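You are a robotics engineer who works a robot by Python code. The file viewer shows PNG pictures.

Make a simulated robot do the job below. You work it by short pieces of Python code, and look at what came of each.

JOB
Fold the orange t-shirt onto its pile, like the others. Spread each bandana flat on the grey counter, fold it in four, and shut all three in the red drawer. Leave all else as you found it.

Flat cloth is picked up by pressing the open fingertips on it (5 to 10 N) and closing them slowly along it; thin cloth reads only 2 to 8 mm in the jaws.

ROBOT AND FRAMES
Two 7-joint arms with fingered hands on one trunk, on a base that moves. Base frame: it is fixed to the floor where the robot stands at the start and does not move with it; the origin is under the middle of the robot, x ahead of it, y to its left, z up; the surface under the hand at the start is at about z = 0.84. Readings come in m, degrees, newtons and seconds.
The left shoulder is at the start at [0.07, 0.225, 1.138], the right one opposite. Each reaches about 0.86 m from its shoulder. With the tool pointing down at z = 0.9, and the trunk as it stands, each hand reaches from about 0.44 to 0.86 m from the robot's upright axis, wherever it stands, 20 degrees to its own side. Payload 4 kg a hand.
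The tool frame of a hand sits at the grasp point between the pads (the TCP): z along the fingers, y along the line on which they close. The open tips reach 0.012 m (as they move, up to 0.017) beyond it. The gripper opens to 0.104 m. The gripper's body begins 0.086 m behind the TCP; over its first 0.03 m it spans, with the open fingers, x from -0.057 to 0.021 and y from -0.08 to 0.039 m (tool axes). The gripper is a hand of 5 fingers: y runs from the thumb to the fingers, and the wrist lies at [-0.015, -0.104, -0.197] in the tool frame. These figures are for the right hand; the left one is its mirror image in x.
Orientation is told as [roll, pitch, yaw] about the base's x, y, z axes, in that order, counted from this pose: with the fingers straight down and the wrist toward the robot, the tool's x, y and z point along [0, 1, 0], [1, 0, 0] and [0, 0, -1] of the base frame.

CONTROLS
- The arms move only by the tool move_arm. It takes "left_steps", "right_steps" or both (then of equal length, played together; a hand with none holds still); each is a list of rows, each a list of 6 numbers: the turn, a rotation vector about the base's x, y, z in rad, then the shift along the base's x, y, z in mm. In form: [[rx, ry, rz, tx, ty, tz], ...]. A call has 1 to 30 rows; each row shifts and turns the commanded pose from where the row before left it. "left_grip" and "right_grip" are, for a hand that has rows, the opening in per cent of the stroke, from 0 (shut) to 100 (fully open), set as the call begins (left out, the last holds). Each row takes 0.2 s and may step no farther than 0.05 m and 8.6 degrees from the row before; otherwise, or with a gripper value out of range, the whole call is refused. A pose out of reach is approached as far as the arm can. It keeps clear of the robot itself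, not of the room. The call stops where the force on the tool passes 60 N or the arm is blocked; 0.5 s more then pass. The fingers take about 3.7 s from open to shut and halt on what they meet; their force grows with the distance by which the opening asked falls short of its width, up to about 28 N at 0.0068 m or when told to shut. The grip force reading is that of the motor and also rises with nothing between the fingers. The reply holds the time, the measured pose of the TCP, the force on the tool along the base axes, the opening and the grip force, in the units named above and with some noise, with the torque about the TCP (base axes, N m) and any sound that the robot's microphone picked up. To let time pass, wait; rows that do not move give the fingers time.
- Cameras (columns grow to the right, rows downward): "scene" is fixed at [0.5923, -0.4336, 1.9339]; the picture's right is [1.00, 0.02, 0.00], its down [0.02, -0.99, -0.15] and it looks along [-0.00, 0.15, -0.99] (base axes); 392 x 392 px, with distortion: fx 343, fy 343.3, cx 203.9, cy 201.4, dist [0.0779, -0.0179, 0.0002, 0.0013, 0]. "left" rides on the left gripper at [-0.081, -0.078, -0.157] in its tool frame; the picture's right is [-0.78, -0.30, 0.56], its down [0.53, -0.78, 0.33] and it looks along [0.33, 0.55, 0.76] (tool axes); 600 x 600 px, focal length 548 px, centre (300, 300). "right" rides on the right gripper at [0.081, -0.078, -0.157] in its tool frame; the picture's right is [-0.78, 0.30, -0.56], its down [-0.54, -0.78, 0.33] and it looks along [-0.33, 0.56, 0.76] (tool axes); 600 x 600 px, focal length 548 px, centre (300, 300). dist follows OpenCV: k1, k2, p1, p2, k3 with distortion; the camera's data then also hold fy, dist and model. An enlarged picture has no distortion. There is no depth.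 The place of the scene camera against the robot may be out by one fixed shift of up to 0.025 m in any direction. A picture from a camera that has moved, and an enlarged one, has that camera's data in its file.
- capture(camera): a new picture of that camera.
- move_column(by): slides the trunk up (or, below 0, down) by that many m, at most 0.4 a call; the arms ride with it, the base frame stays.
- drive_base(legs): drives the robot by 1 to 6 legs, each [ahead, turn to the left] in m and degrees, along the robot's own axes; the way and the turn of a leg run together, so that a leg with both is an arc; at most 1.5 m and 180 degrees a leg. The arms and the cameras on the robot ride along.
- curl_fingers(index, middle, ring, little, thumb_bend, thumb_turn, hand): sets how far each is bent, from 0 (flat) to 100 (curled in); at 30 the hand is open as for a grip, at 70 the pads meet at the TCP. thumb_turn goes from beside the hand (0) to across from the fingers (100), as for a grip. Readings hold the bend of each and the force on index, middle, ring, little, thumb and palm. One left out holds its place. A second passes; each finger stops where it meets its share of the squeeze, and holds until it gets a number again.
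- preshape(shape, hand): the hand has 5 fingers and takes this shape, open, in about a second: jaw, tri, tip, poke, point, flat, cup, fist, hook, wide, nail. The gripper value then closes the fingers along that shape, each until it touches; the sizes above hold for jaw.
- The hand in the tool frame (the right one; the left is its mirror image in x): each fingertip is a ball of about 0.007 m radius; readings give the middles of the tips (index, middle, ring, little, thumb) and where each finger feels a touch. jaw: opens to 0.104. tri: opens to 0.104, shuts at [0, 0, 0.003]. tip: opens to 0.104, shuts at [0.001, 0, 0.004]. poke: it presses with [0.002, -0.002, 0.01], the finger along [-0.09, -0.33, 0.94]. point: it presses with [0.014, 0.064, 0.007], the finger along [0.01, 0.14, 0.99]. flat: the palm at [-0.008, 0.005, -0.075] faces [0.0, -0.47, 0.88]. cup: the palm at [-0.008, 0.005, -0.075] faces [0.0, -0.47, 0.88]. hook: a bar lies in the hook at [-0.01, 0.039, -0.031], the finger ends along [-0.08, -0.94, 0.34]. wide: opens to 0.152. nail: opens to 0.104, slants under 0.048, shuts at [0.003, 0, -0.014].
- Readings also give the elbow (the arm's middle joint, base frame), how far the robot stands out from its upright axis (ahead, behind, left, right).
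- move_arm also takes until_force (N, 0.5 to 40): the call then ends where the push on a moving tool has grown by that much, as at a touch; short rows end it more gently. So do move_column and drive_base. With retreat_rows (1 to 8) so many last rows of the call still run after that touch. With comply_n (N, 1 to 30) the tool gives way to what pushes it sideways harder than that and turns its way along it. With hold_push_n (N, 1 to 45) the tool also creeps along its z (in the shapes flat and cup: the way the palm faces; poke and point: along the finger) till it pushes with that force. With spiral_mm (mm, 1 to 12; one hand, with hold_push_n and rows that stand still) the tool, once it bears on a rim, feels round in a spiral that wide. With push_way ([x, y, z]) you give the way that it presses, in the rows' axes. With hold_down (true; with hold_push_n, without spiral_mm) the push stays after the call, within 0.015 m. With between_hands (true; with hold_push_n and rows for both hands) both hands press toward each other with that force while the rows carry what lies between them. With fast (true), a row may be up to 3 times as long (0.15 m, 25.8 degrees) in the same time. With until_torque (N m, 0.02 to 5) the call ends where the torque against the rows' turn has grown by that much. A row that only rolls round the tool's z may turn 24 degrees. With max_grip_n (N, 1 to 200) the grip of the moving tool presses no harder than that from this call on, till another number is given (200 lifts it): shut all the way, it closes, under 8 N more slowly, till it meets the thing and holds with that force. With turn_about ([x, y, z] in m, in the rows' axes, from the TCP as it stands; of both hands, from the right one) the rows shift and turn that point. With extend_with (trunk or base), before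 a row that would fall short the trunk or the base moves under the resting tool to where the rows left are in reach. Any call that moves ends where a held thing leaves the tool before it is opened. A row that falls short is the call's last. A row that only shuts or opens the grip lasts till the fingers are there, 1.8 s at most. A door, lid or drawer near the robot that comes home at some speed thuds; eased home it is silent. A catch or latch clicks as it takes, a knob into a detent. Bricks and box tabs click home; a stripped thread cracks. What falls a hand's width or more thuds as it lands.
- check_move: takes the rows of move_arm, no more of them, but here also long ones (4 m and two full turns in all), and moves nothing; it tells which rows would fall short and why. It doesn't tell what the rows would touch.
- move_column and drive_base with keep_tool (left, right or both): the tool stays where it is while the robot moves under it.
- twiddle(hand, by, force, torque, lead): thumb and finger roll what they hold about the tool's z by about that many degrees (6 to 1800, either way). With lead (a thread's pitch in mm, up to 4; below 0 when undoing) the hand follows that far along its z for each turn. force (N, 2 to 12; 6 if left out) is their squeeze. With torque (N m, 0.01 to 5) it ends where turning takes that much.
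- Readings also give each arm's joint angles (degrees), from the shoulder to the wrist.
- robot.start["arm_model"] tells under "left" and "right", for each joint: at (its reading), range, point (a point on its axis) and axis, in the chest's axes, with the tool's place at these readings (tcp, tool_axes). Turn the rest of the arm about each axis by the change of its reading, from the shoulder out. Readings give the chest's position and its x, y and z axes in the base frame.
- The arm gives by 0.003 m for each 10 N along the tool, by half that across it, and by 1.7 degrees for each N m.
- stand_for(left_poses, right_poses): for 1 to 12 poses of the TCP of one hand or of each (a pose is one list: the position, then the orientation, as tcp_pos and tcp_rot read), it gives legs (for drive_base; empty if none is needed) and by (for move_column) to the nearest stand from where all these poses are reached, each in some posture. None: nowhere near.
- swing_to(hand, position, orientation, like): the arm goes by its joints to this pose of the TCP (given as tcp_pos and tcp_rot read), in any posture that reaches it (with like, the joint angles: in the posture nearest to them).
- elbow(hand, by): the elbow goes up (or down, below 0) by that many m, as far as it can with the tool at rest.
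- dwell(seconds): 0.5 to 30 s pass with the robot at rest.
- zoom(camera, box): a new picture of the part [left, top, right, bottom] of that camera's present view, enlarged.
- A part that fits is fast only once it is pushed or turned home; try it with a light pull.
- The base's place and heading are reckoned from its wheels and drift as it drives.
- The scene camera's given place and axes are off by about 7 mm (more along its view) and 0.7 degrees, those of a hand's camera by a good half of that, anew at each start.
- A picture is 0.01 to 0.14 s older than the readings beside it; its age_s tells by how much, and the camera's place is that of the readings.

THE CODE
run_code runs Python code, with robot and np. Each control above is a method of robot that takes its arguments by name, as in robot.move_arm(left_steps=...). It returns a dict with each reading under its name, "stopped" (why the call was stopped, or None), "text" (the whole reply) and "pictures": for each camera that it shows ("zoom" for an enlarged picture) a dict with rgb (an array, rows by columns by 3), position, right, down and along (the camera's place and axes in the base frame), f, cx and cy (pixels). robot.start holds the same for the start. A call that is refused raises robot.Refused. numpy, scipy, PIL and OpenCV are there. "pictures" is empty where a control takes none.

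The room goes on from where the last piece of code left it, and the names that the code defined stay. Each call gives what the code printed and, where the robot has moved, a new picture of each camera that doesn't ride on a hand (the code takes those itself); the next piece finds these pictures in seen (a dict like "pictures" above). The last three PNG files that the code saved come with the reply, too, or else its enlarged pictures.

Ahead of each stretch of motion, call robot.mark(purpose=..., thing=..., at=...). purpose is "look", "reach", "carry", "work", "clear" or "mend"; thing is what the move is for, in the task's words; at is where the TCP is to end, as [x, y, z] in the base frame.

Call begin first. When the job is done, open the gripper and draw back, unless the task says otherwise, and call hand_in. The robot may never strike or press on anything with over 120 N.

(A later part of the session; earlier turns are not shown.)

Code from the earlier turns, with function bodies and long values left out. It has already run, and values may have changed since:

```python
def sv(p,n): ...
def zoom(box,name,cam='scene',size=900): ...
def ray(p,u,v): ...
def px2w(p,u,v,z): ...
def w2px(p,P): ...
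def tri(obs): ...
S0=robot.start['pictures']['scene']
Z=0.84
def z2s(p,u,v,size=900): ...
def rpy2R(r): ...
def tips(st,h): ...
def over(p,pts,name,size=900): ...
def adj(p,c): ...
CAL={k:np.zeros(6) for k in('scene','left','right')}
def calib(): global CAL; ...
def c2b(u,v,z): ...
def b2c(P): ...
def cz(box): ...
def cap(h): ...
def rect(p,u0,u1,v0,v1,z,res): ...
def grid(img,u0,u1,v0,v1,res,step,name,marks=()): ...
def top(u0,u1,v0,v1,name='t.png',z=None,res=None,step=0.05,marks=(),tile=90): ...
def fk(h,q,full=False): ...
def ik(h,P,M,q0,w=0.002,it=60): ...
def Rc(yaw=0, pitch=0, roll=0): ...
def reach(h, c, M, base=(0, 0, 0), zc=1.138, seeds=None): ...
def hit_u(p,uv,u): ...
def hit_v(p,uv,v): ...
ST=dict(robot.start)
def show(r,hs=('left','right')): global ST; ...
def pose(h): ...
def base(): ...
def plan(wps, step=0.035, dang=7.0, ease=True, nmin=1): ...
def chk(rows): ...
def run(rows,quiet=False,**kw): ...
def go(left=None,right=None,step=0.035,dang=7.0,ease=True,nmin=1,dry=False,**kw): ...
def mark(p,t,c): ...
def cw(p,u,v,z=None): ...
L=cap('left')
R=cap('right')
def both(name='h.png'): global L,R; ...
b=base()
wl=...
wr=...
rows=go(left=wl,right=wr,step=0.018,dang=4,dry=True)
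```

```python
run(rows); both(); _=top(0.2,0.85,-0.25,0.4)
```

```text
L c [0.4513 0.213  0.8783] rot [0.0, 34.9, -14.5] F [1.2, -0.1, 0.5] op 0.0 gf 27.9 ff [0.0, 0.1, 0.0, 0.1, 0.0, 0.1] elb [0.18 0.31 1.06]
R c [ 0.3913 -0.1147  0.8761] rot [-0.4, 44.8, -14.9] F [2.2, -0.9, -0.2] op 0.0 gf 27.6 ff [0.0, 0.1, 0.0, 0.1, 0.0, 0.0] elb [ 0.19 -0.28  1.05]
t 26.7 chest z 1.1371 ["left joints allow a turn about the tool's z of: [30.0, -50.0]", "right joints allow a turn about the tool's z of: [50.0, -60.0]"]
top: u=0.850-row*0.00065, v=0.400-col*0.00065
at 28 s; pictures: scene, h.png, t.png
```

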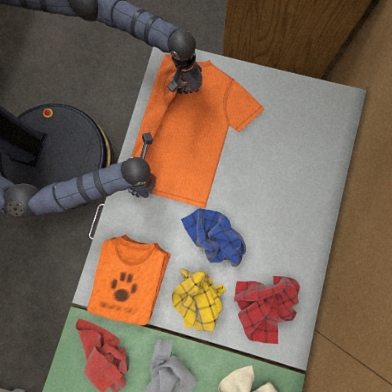

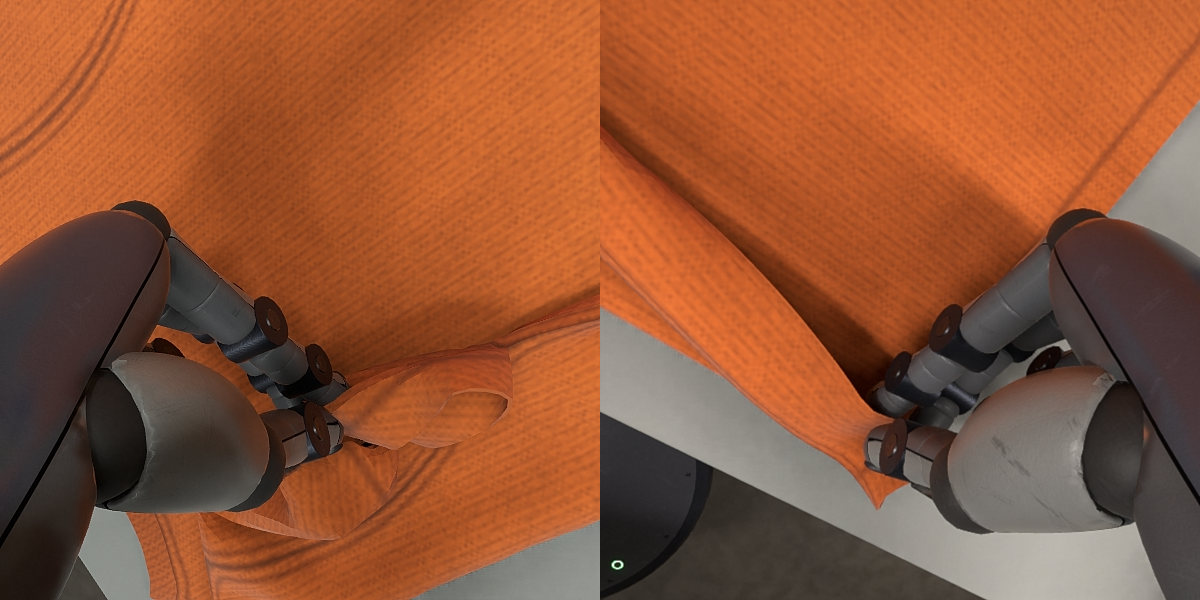

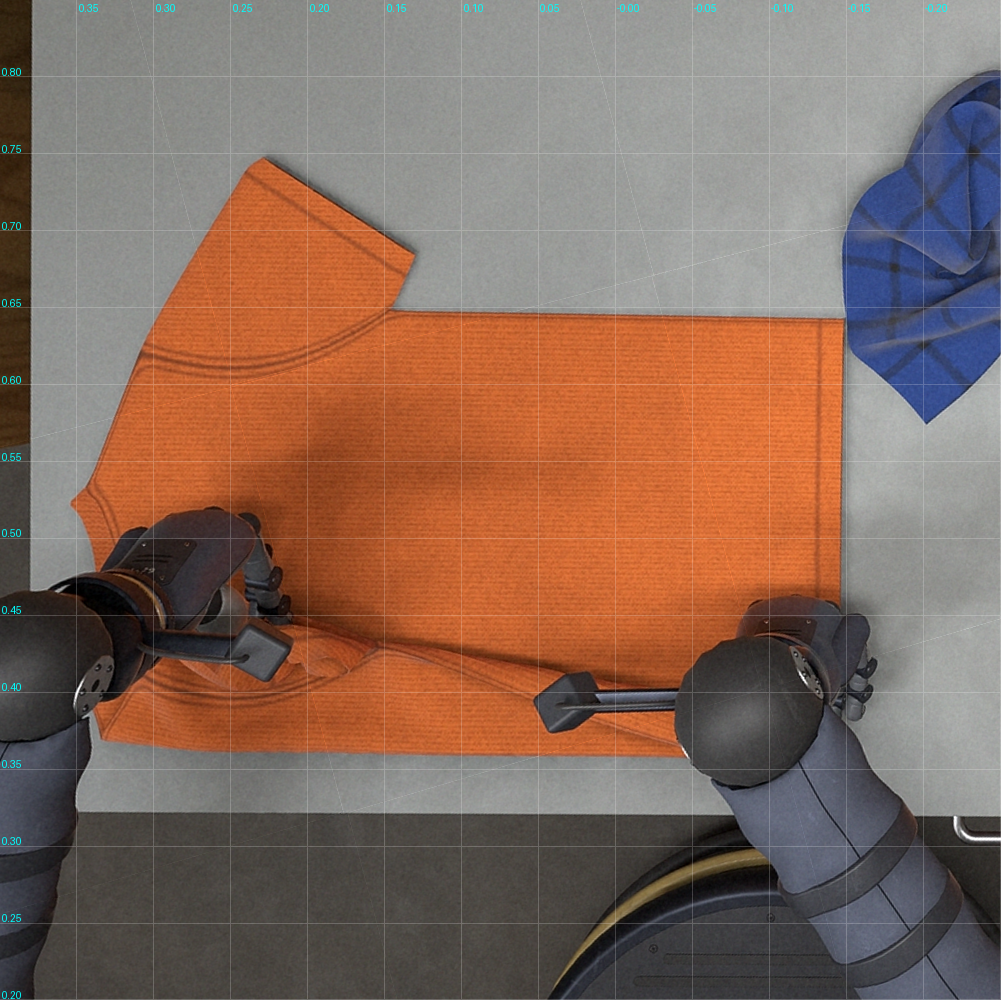

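```python
mark('work','orange t-shirt',(0.48,0.213,0.878))
go(left=[((0.462,0.213,0.878),Rc(0,-33))],right=[((0.402,-0.115,0.878),Rc(0,-45))],step=0.006,ease=False)
go(left=[((0.484,0.213,0.878),Rc(0,-26))],right=[((0.424,-0.115,0.878),Rc(0,-38))],step=0.004,ease=False,left_grip=28,right_grip=28)
both(); _=top(0.2,0.85,-0.25,0.4)
```

```text
L c [0.4626 0.213  0.8785] rot [-0.2, 33.2, -15.1] F [-0.7, 0.5, 0.5] op 0.0 gf 28.2 ff [0.0, 0.0, 0.1, 0.1, 0.0, 0.0] elb [0.18 0.3  1.06]
R c [ 0.4019 -0.1149  0.8787] rot [0.3, 44.8, -14.3] F [4.5, 0.6, -0.8] op 0.0 gf 27.9 ff [0.0, 0.0, 0.0, 0.0, 0.0, 0.1] elb [ 0.19 -0.27  1.06]
t 29.2 chest z 1.1368 ["left joints allow a turn about the tool's z of: [30.0, -50.0]", "right joints allow a turn about the tool's z of: [40.0, -50.0]"]
L c [0.4843 0.2131 0.8773] rot [0.3, 25.8, -14.4] F [-0.3, 1.6, 0.6] op 0.0312 gf 0.1 ff [0.1, 0.1, 0.1, 0.0, 0.0, 0.0] elb [0.18 0.31 1.06]
R c [ 0.4251 -0.1153  0.8782] rot [0.1, 38.4, -14.8] F [3.8, 0.6, -0.4] op 0.031 gf 0.0 ff [0.0, 0.0, 0.0, 0.0, 0.1, 0.0] elb [ 0.19 -0.27  1.06]
t 30.8 chest z 1.1368 ["left joints allow a turn about the tool's z of: [40.0, -50.0]", "right joints allow a turn about the tool's z of: [40.0, -50.0]"]
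top: u=0.850-row*0.00065, v=0.400-col*0.00065
at 31 s; pictures: scene, h.png, t.png
```

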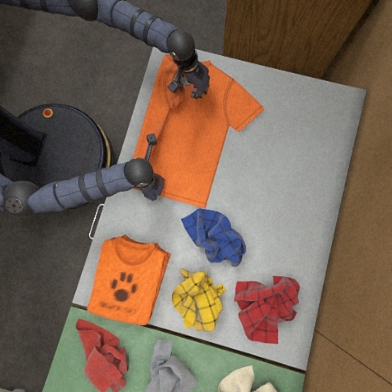

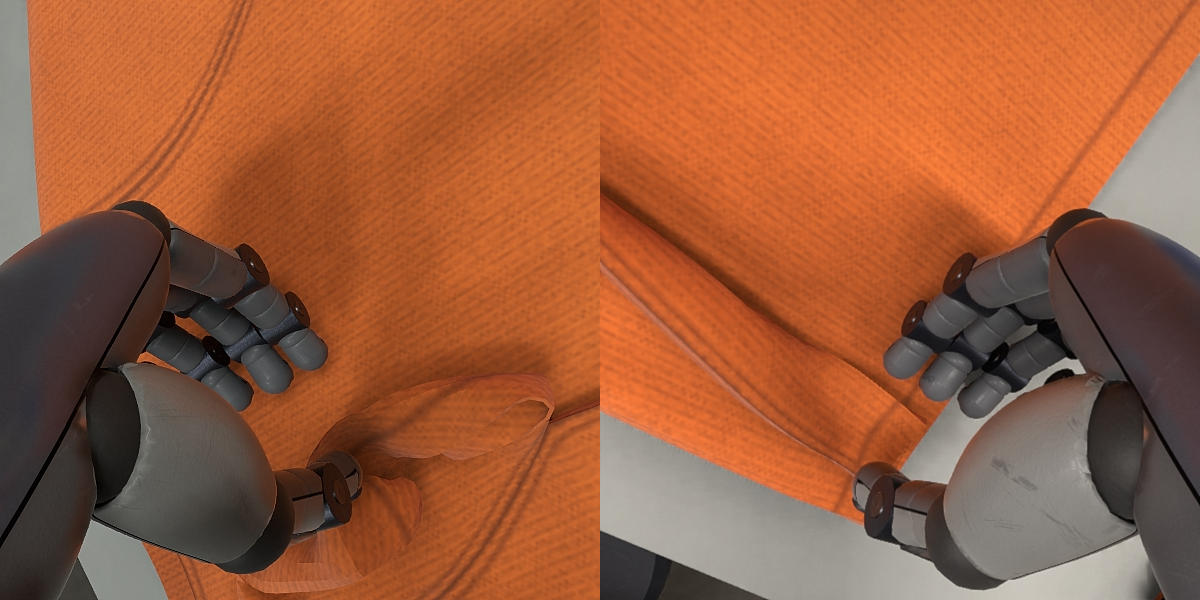

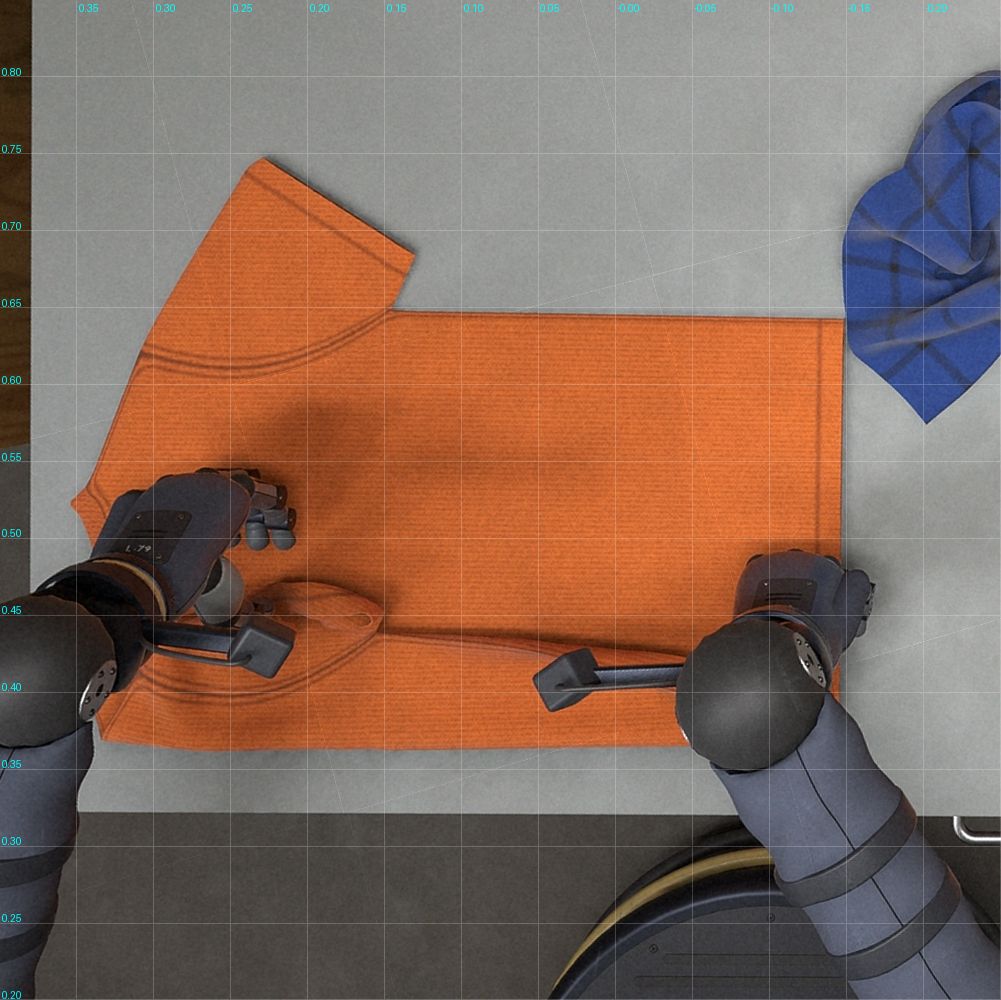

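```python
go(left=[((0.505,0.208,0.868),Rc(0,-12)),((0.565,0.205,0.866),Rc(0,0))],right=[((0.445,-0.115,0.874),Rc(0,-20)),((0.49,-0.115,0.876),Rc(0,0))],step=0.012,dang=5)
both(); _=top(0.2,0.85,-0.25,0.4)
```

```text
L c [0.5649 0.2049 0.8661] rot [-0.1, 0.0, -14.8] F [0.2, -0.2, 0.0] op 0.0312 gf 0.1 ff [0.0, 0.1, 0.0, 0.0, 0.0, 0.0] elb [0.17 0.32 1.03]
R c [ 0.4894 -0.1155  0.8756] rot [0.1, -0.1, -14.5] F [0.0, 0.0, 0.4] op 0.031 gf 0.0 ff [0.0, 0.1, 0.0, 0.1, 0.1, 0.0] elb [ 0.16 -0.34  1.03]
t 33.9 chest z 1.1371 ["left joints allow a turn about the tool's z of: [40.0, -60.0]", "right joints allow a turn about the tool's z of: [80.0, -90.0]"]
top: u=0.850-row*0.00065, v=0.400-col*0.00065
at 34 s; pictures: scene, h.png, t.png
```

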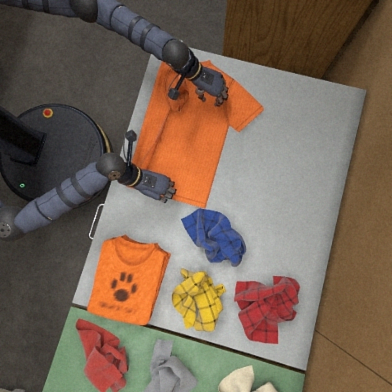

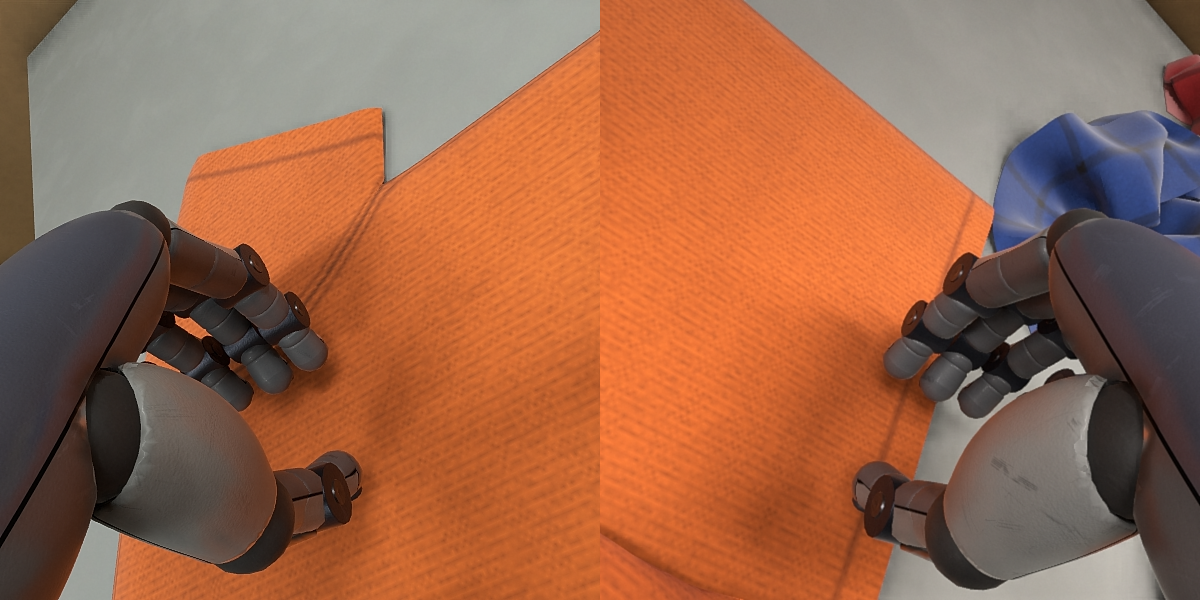

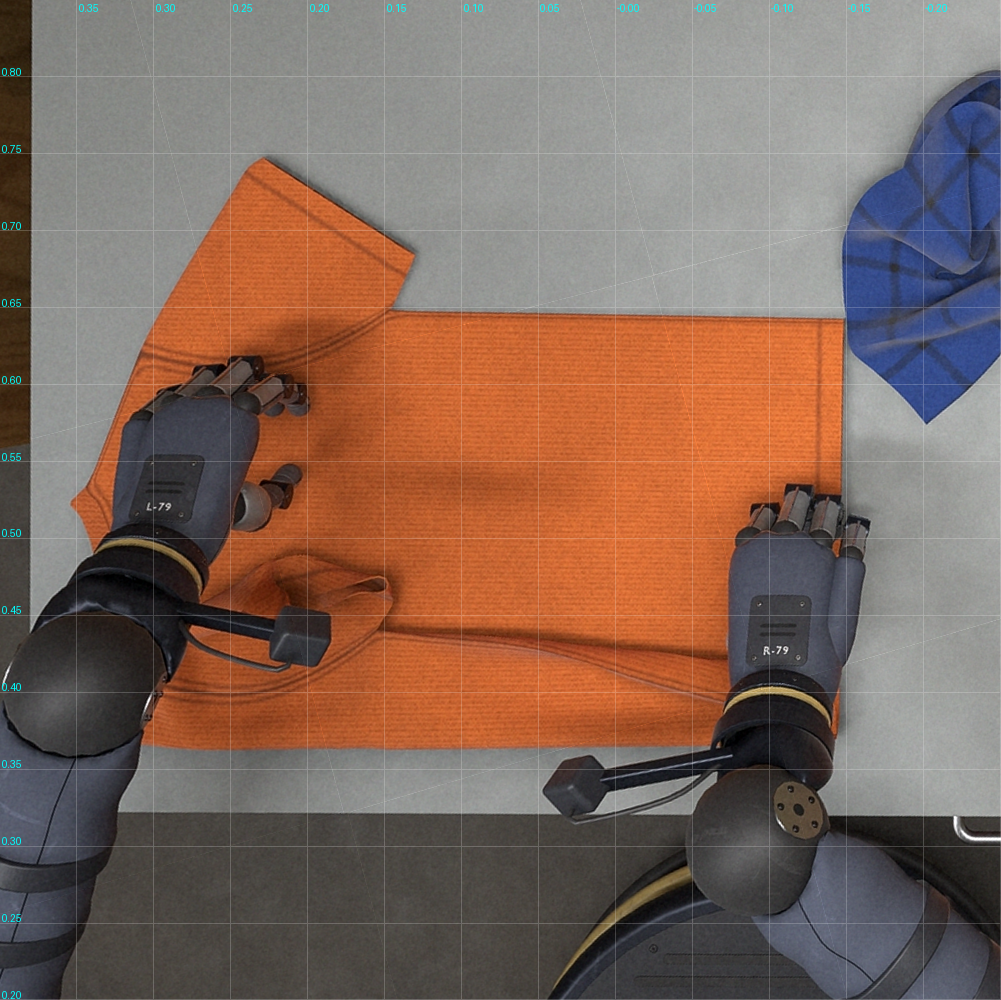

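```python
mark('reach','orange t-shirt',(0.705,0.21,0.866))
show(robot.drive_base(legs=[[0.128,0]])); print(base())
both(); _=top(0.2,0.85,-0.25,0.4)
_=zoom([120,50,230,200],'a.png',size=700)
```

```text
L c [0.694  0.2054 0.8667] rot [-0.1, -0.1, -14.7] F [0.0, 1.4, -0.9] op 0.0312 gf 0.1 ff [0.1, 0.0, 0.1, 0.1, 0.0, 0.0] elb [0.3  0.32 1.03]
R c [ 0.6188 -0.115   0.8762] rot [0.1, -0.2, -14.5] F [-0.2, -1.7, 0.2] op 0.031 gf 0.1 ff [0.0, 0.0, 0.0, 0.0, 0.0, 0.0] elb [ 0.29 -0.34  1.03]
t 35.8 chest z 1.1373 []
(np.float64(-0.0697), np.float64(-0.006), 0.2)
top: u=0.850-row*0.00065, v=0.400-col*0.00065
at 36 s; pictures: scene, h.png, t.png, a.png
```

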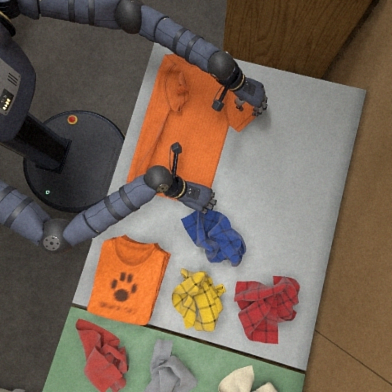

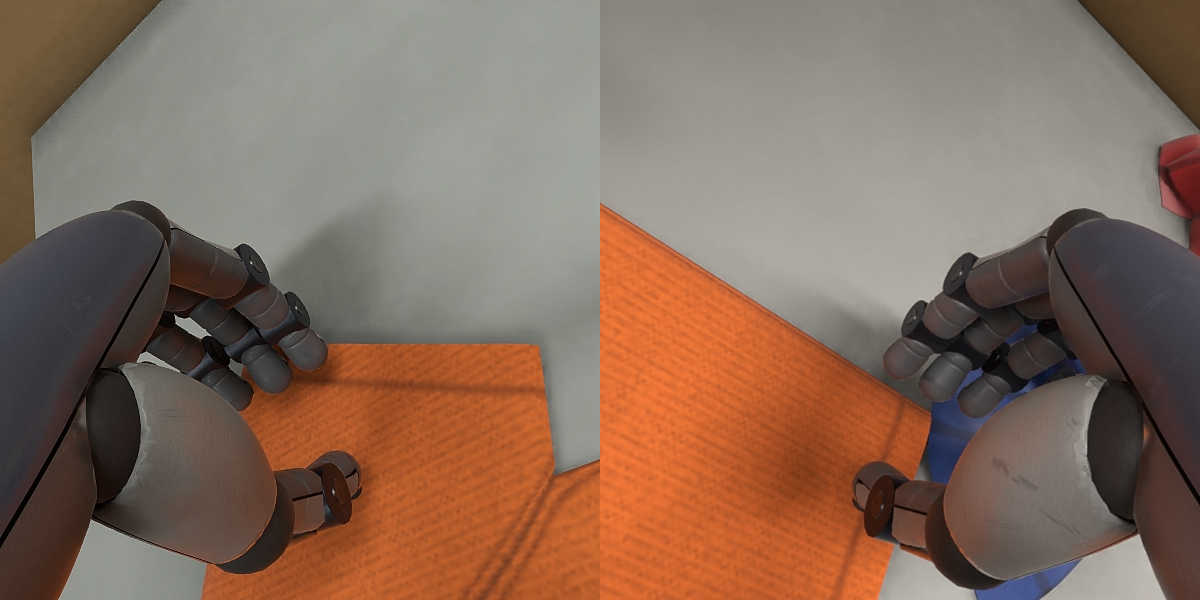

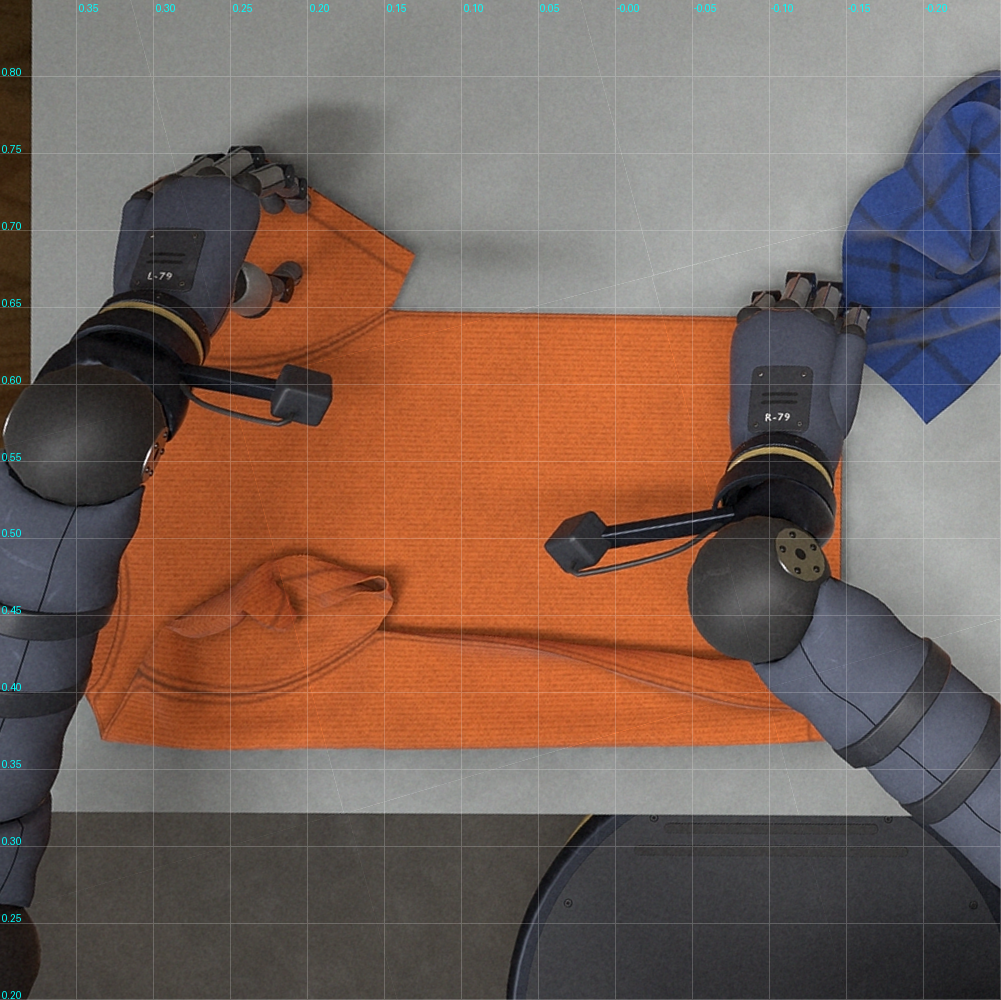

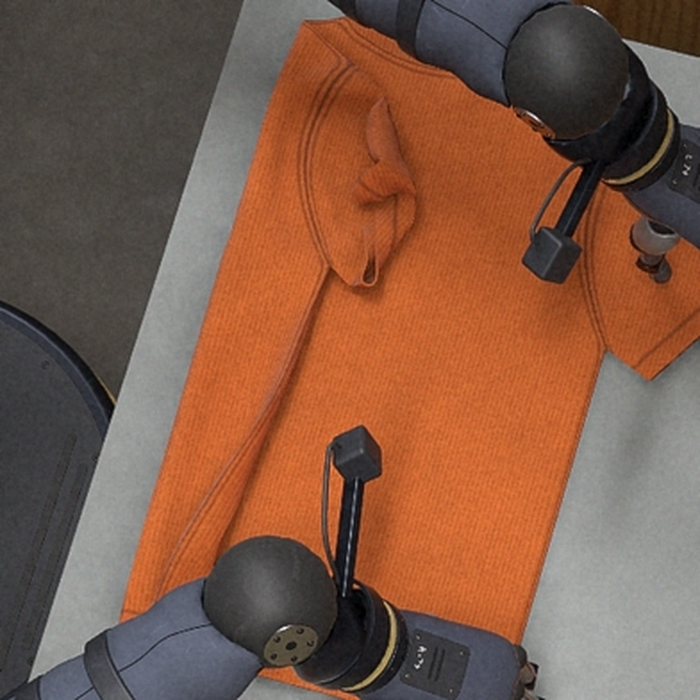

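```python
mark('mend','orange t-shirt',(0.40,0.225,0.895))
go(left=[((0.60,0.215,0.905),Rc()),((0.40,0.235,0.895),Rc())],right=[((0.54,-0.11,0.895),Rc()),((0.36,-0.105,0.89),Rc())],dry=True)
go(left=[((0.60,0.215,0.905),Rc()),((0.40,0.235,0.895),Rc())],right=[((0.54,-0.11,0.895),Rc()),((0.36,-0.105,0.89),Rc())])
both(); sv(robot.zoom(camera='left',box=[200,150,500,450])['pictures']['zoom'],'a.png'); sv(robot.zoom(camera='right',box=[100,150,400,450])['pictures']['zoom'],'b.png')
```

```text
11 rows every row is in reach
left fingertips at the last pose, as now bent (base frame): [[0.467, 0.114, 0.891], [0.471, 0.131, 0.892], [0.475, 0.147, 0.895], [0.481, 0.161, 0.907], [0.426, 0.131, 0.892]]
right fingertips at the last pose, as now bent (base frame): [[0.345, -0.193, 0.886], [0.341, -0.209, 0.886], [0.336, -0.225, 0.889], [0.335, -0.24, 0.902], [0.3, -0.187, 0.887]]
L c [0.3998 0.2353 0.8946] rot [-0.1, -0.2, -14.7] F [2.1, 0.9, 1.1] op 0.0312 gf 0.1 ff [0.0, 0.0, 0.0, 0.0, 0.0, 0.1] elb [0.13 0.5  1.01]
R c [ 0.36   -0.1053  0.8903] rot [0.0, 0.0, -14.6] F [-0.1, -1.2, -1.3] op 0.031 gf 0.1 ff [0.0, 0.0, 0.0, 0.0, 0.1, 0.0] elb [ 0.23 -0.42  0.99]
t 38.4 chest z 1.1376 ["left joints allow a turn about the tool's z of: [230.0, -100.0]", "right joints allow a turn about the tool's z of: [80.0, -250.0]"]
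at 38 s; pictures: scene, h.png, a.png, b.png
```

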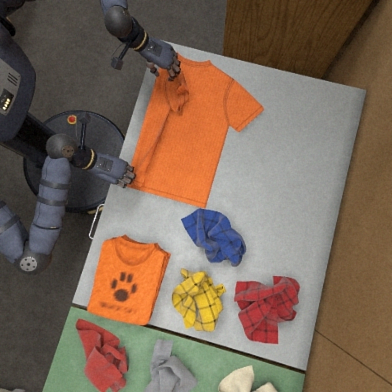

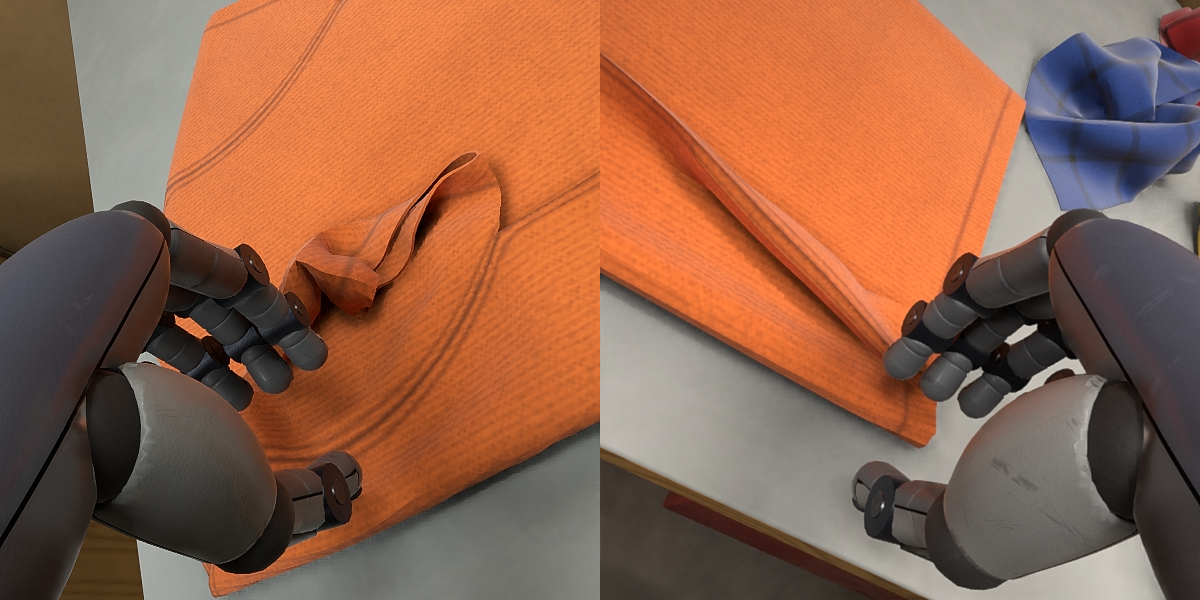

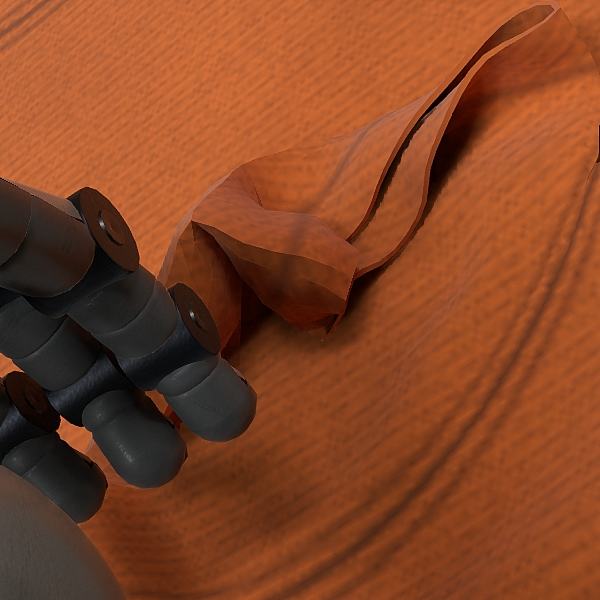

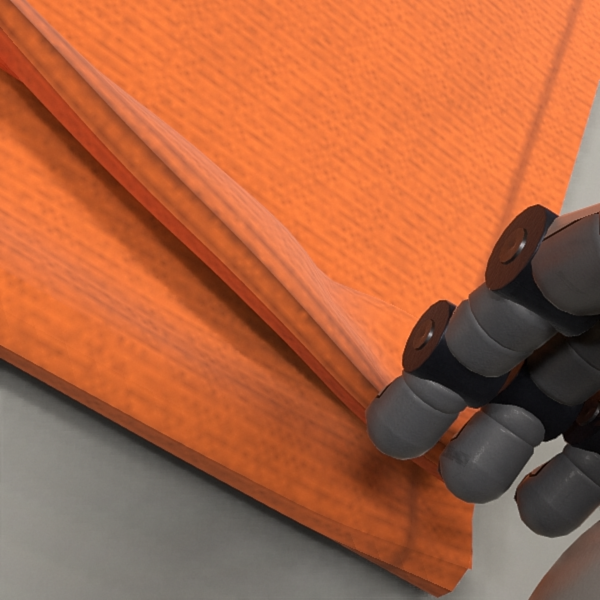

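```python
def tv(u,v,p,a,b,z=None):
    S=adj(S0,CAL['scene']); s=w2px(S,c2b(u,v,Z if z is None else z))
    X,e=tri([(S,*s),(p,a,b)]); return b2c(X).round(4),round(e[0],4)
f=lambda x,y:(0.85-y*0.00065,0.4-x*0.00065)
print('cuff corner',tv(*f(295,624),L,365,317))
print('cuff low corner',tv(*f(386,582),L,477,153))
print('armpit',tv(*f(384,629),L,498,231))
print('fold top corner',tv(*f(103,740),L,213,596))
print('apex',tv(*f(265,562),L,297,262))
print('hem fold',cw(R,322,447,0.842),cw(R,335,430,0.848))
for z in(0.85,0.86,0.87): print(z,cw(R,280,350,z),cw(R,200,280,z),cw(R,110,185,z))
_=top(0.3,0.6,-0.2,0.4)
```

```text
cuff corner (array([0.446 , 0.2125, 0.8458]), 0.0063)
cuff low corner (array([0.4758, 0.1413, 0.8609]), 0.0003)
armpit (array([0.4443, 0.1495, 0.8496]), 0.0029)
fold top corner (array([0.3702, 0.3302, 0.8496]), 0.0025)
apex (array([0.4872, 0.2284, 0.8554]), 0.007)
hem fold [ 0.3753 -0.1453  0.842 ] [ 0.3828 -0.1457  0.848 ]
0.85 [ 0.4012 -0.1056  0.85  ] [ 0.4089 -0.0599  0.85  ] [ 0.4233 -0.0095  0.85  ]
0.86 [ 0.3953 -0.1013  0.86  ] [ 0.4026 -0.0579  0.86  ] [ 0.4163 -0.01    0.86  ]
0.87 [ 0.3894 -0.097   0.87  ] [ 0.3963 -0.0559  0.87  ] [ 0.4093 -0.0106  0.87  ]
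top: u=0.600-row*0.00060, v=0.400-col*0.00060
at 38 s; pictures: t.png
```

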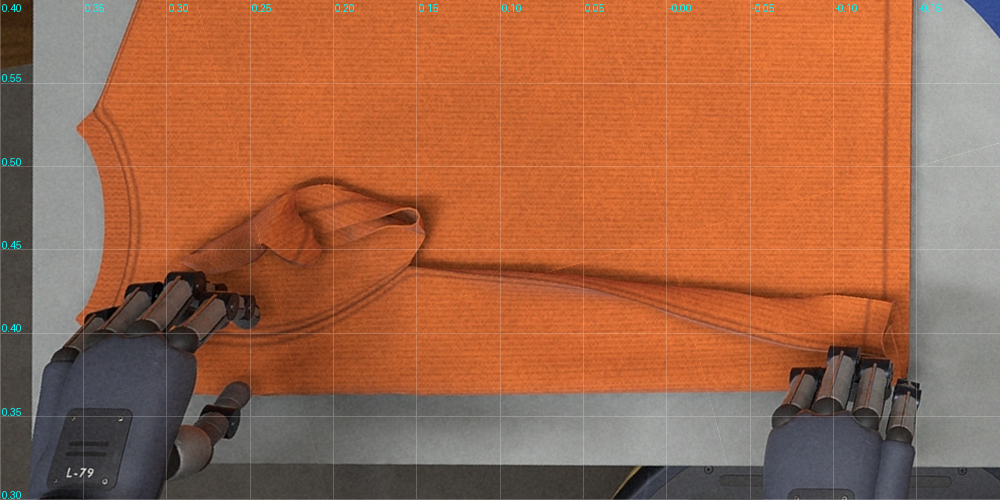

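```python
mark('mend','orange t-shirt',(0.47,0.216,0.862))
wl=[((0.398,0.216,0.864),Rc(0,-8)),((0.42,0.216,0.8615),Rc(0,-8)),((0.465,0.216,0.8615),Rc(0,-8))]
wr=[((0.356,-0.105,0.864),Rc(0,-6)),((0.372,-0.105,0.862),Rc(0,-8)),((0.405,-0.105,0.861),Rc(0,-8))]
rows=go(left=wl,right=wr,step=0.009,dry=True)
run(rows); both(); _=top(0.3,0.76,-0.2,0.4)
```

```text
14 rows every row is in reach
left fingertips at the last pose, as now bent (base frame): [[0.524, 0.079, 0.854], [0.529, 0.096, 0.856], [0.533, 0.112, 0.859], [0.541, 0.125, 0.87], [0.484, 0.096, 0.862]]
right fingertips at the last pose, as now bent (base frame): [[0.387, -0.204, 0.853], [0.383, -0.22, 0.853], [0.379, -0.236, 0.856], [0.379, -0.251, 0.869], [0.343, -0.198, 0.861]]
L c [0.466  0.2157 0.8618] rot [0.0, 8.2, -14.7] F [0.4, 1.8, -0.1] op 0.0298 gf 0.1 ff [0.0, 0.0, 0.0, 0.1, 0.0, 0.1] elb [0.19 0.45 0.99]
R c [ 0.4056 -0.1044  0.8606] rot [-0.1, 7.9, -14.9] F [-0.5, 0.9, -0.8] op 0.0307 gf 0.0 ff [0.0, 0.0, 0.0, 0.0, 0.0, 0.0] elb [ 0.24 -0.41  0.99]
t 41.6 chest z 1.1375 ["left joints allow a turn about the tool's z of: [200.0, -130.0]", "right joints allow a turn about the tool's z of: [100.0, -230.0]"]
top: u=0.760-row*0.00060, v=0.400-col*0.00060
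at 42 s; pictures: scene, h.png, t.png
```

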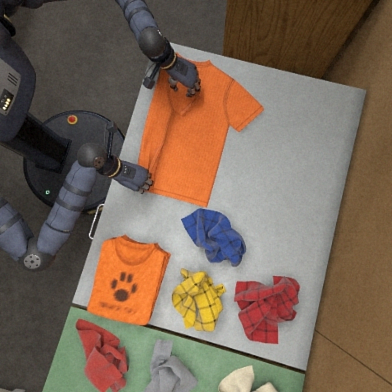

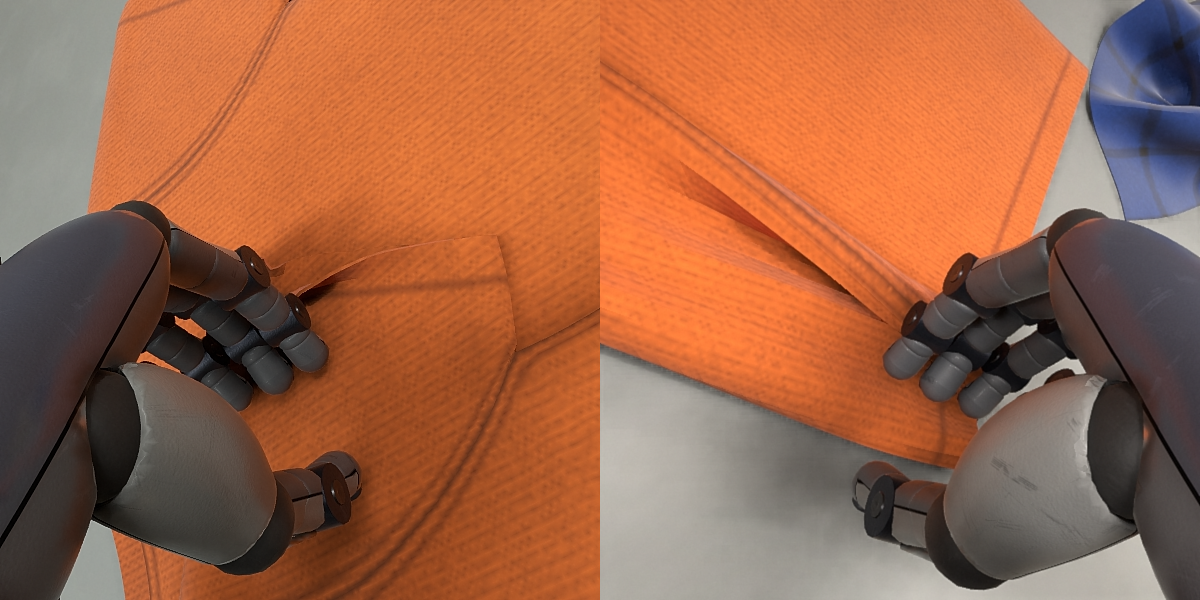

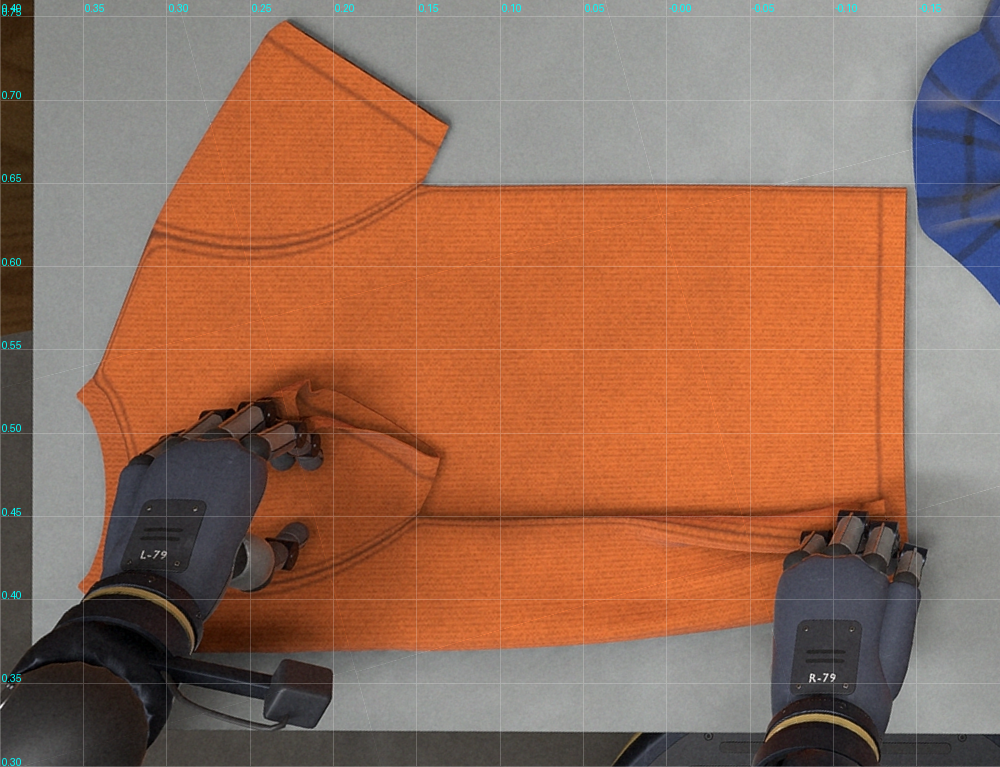

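```python
go(left=[((0.50,0.216,0.8625),Rc(0,-8)),((0.535,0.216,0.864),Rc(0,-6))],right=[((0.412,-0.108,0.867),Rc(0,2)),((0.420,-0.112,0.8575),Rc(0,10))],step=0.009,right_grip=6)
print([b2c(p).round(4) for p in tips(ST,'right')])
both(); _=top(0.3,0.76,-0.2,0.4)
```

```text
L c [0.5347 0.2161 0.8639] rot [0.2, 6.2, -14.7] F [-0.9, 0.8, -0.5] op 0.0298 gf 0.0 ff [0.1, 0.1, 0.0, 0.1, 0.0, 0.0] elb [0.22 0.42 0.99]
R c [ 0.4195 -0.1122  0.858 ] rot [0.2, -9.9, -14.4] F [-1.3, -0.6, 1.2] op 0.005 gf 0.1 ff [0.0, 0.0, 0.1, 0.0, 0.0, 0.1] elb [ 0.22 -0.43  0.98]
t 44.1 chest z 1.1375 ["left joints allow a turn about the tool's z of: [120.0, -140.0]", "right joints allow a turn about the tool's z of: [30.0, -250.0]"]
[array([ 0.4313, -0.1056,  0.8562]), array([ 0.4311, -0.1232,  0.8562]), array([ 0.4296, -0.1393,  0.8588]), array([ 0.4307, -0.1561,  0.8717]), array([ 0.4089, -0.1116,  0.8533])]
top: u=0.760-row*0.00060, v=0.400-col*0.00060
at 44 s; pictures: scene, h.png, t.png
```

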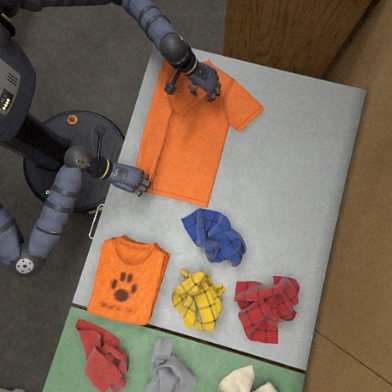

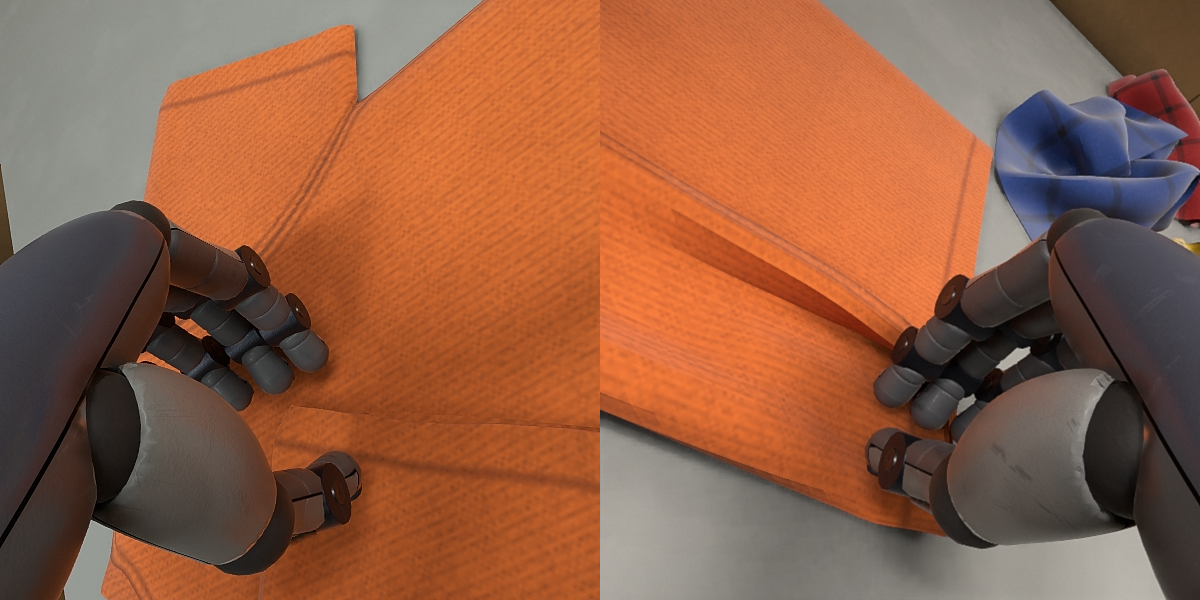

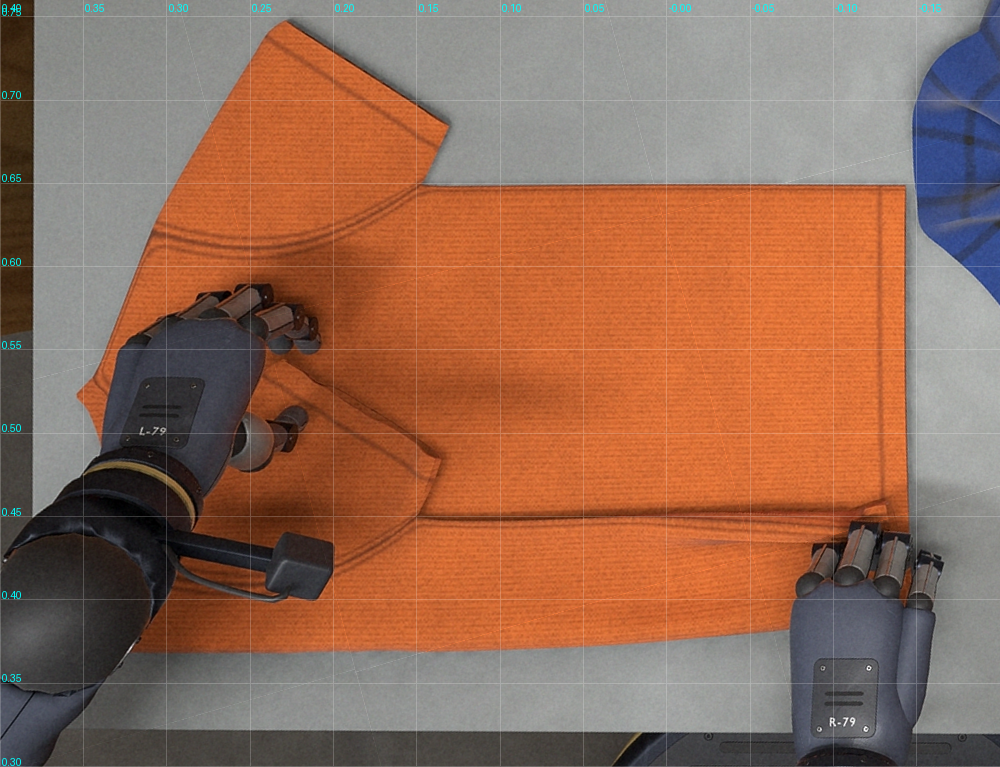

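```python
go(left=[((0.60,0.213,0.88),Rc(0,0))],right=[((0.421,-0.112,0.8565),Rc(0,10)),((0.424,-0.112,0.8595),Rc(0,8))],ease=False,nmin=9,right_grip=55)
print([b2c(p).round(4) for p in tips(ST,'right')])
both(); _=top(0.3,0.76,-0.2,0.4)
```

```text
Traceback (most recent call last):
  File "code28", line 2, in <module>
    go(left=[((0.60,0.213,0.88),Rc(0,0))],right=[((0.421,-0.112,0.8565),Rc(0,10)),((0.424,-0.112,0.8595),Rc(0,8))],ease=False,nmin=9,right_grip=55)
    ~~^^^^^^^^^^^^^^^^^^^^^^^^^^^^^^^^^^^^^^^^^^^^^^^^^^^^^^^^^^^^^^^^^^^^^^^^^^^^^^^^^^^^^^^^^^^^^^^^^^^^^^^^^^^^^^^^^^^^^^^^^^^^^^^^^^^^^^^^^^^^^
  File "code9", line 73, in go
    rows=plan(w,step,dang,ease,nmin)
  File "code9", line 43, in plan
    P=PchipInterpolator(T,np.array(Pn[h]))(ts); Rs=Slerp(T,Rot.from_matrix(np.array(Rn[h])))(ts)
      ~~~~~~~~~~~~~~~~~^^^^^^^^^^^^^^^^^^^
ValueError: The length of `y` along `axis`=0 doesn't match the length of `x`
at 44 s; pictures: none, as the robot has not moved
```

```python
go(left=[((0.545,0.216,0.868),Rc(0,-5)),((0.60,0.213,0.88),Rc(0,0))],right=[((0.4205,-0.112,0.8565),Rc(0,10)),((0.424,-0.112,0.8595),Rc(0,8))],ease=False,nmin=9,right_grip=55)
print([b2c(p).round(4) for p in tips(ST,'right')])
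both(); _=top(0.3,0.76,-0.2,0.4)
```

```text
L c [0.5994 0.2127 0.8801] rot [0.1, -0.1, -14.8] F [1.1, 1.2, -1.0] op 0.0298 gf 0.0 ff [0.0, 0.0, 0.0, 0.0, 0.0, 0.0] elb [0.25 0.4  1.  ]
R c [ 0.4232 -0.1118  0.8602] rot [-0.1, -7.6, -14.9] F [-0.6, 0.1, 2.2] op 0.0576 gf 0.1 ff [0.0, 0.0, 0.1, 0.1, 0.0, 0.0] elb [ 0.22 -0.42  0.98]
t 46.4 chest z 1.137 ["left joints allow a turn about the tool's z of: [100.0, -110.0]", "right joints allow a turn about the tool's z of: [30.0, -250.0]"]
[array([ 0.4597, -0.1061,  0.8603]), array([ 0.4587, -0.1228,  0.8606]), array([ 0.4585, -0.1384,  0.8636]), array([ 0.4585, -0.1552,  0.8782]), array([ 0.387 , -0.112 ,  0.8523])]
top: u=0.760-row*0.00060, v=0.400-col*0.00060
at 46 s; pictures: scene, h.png, t.png
```

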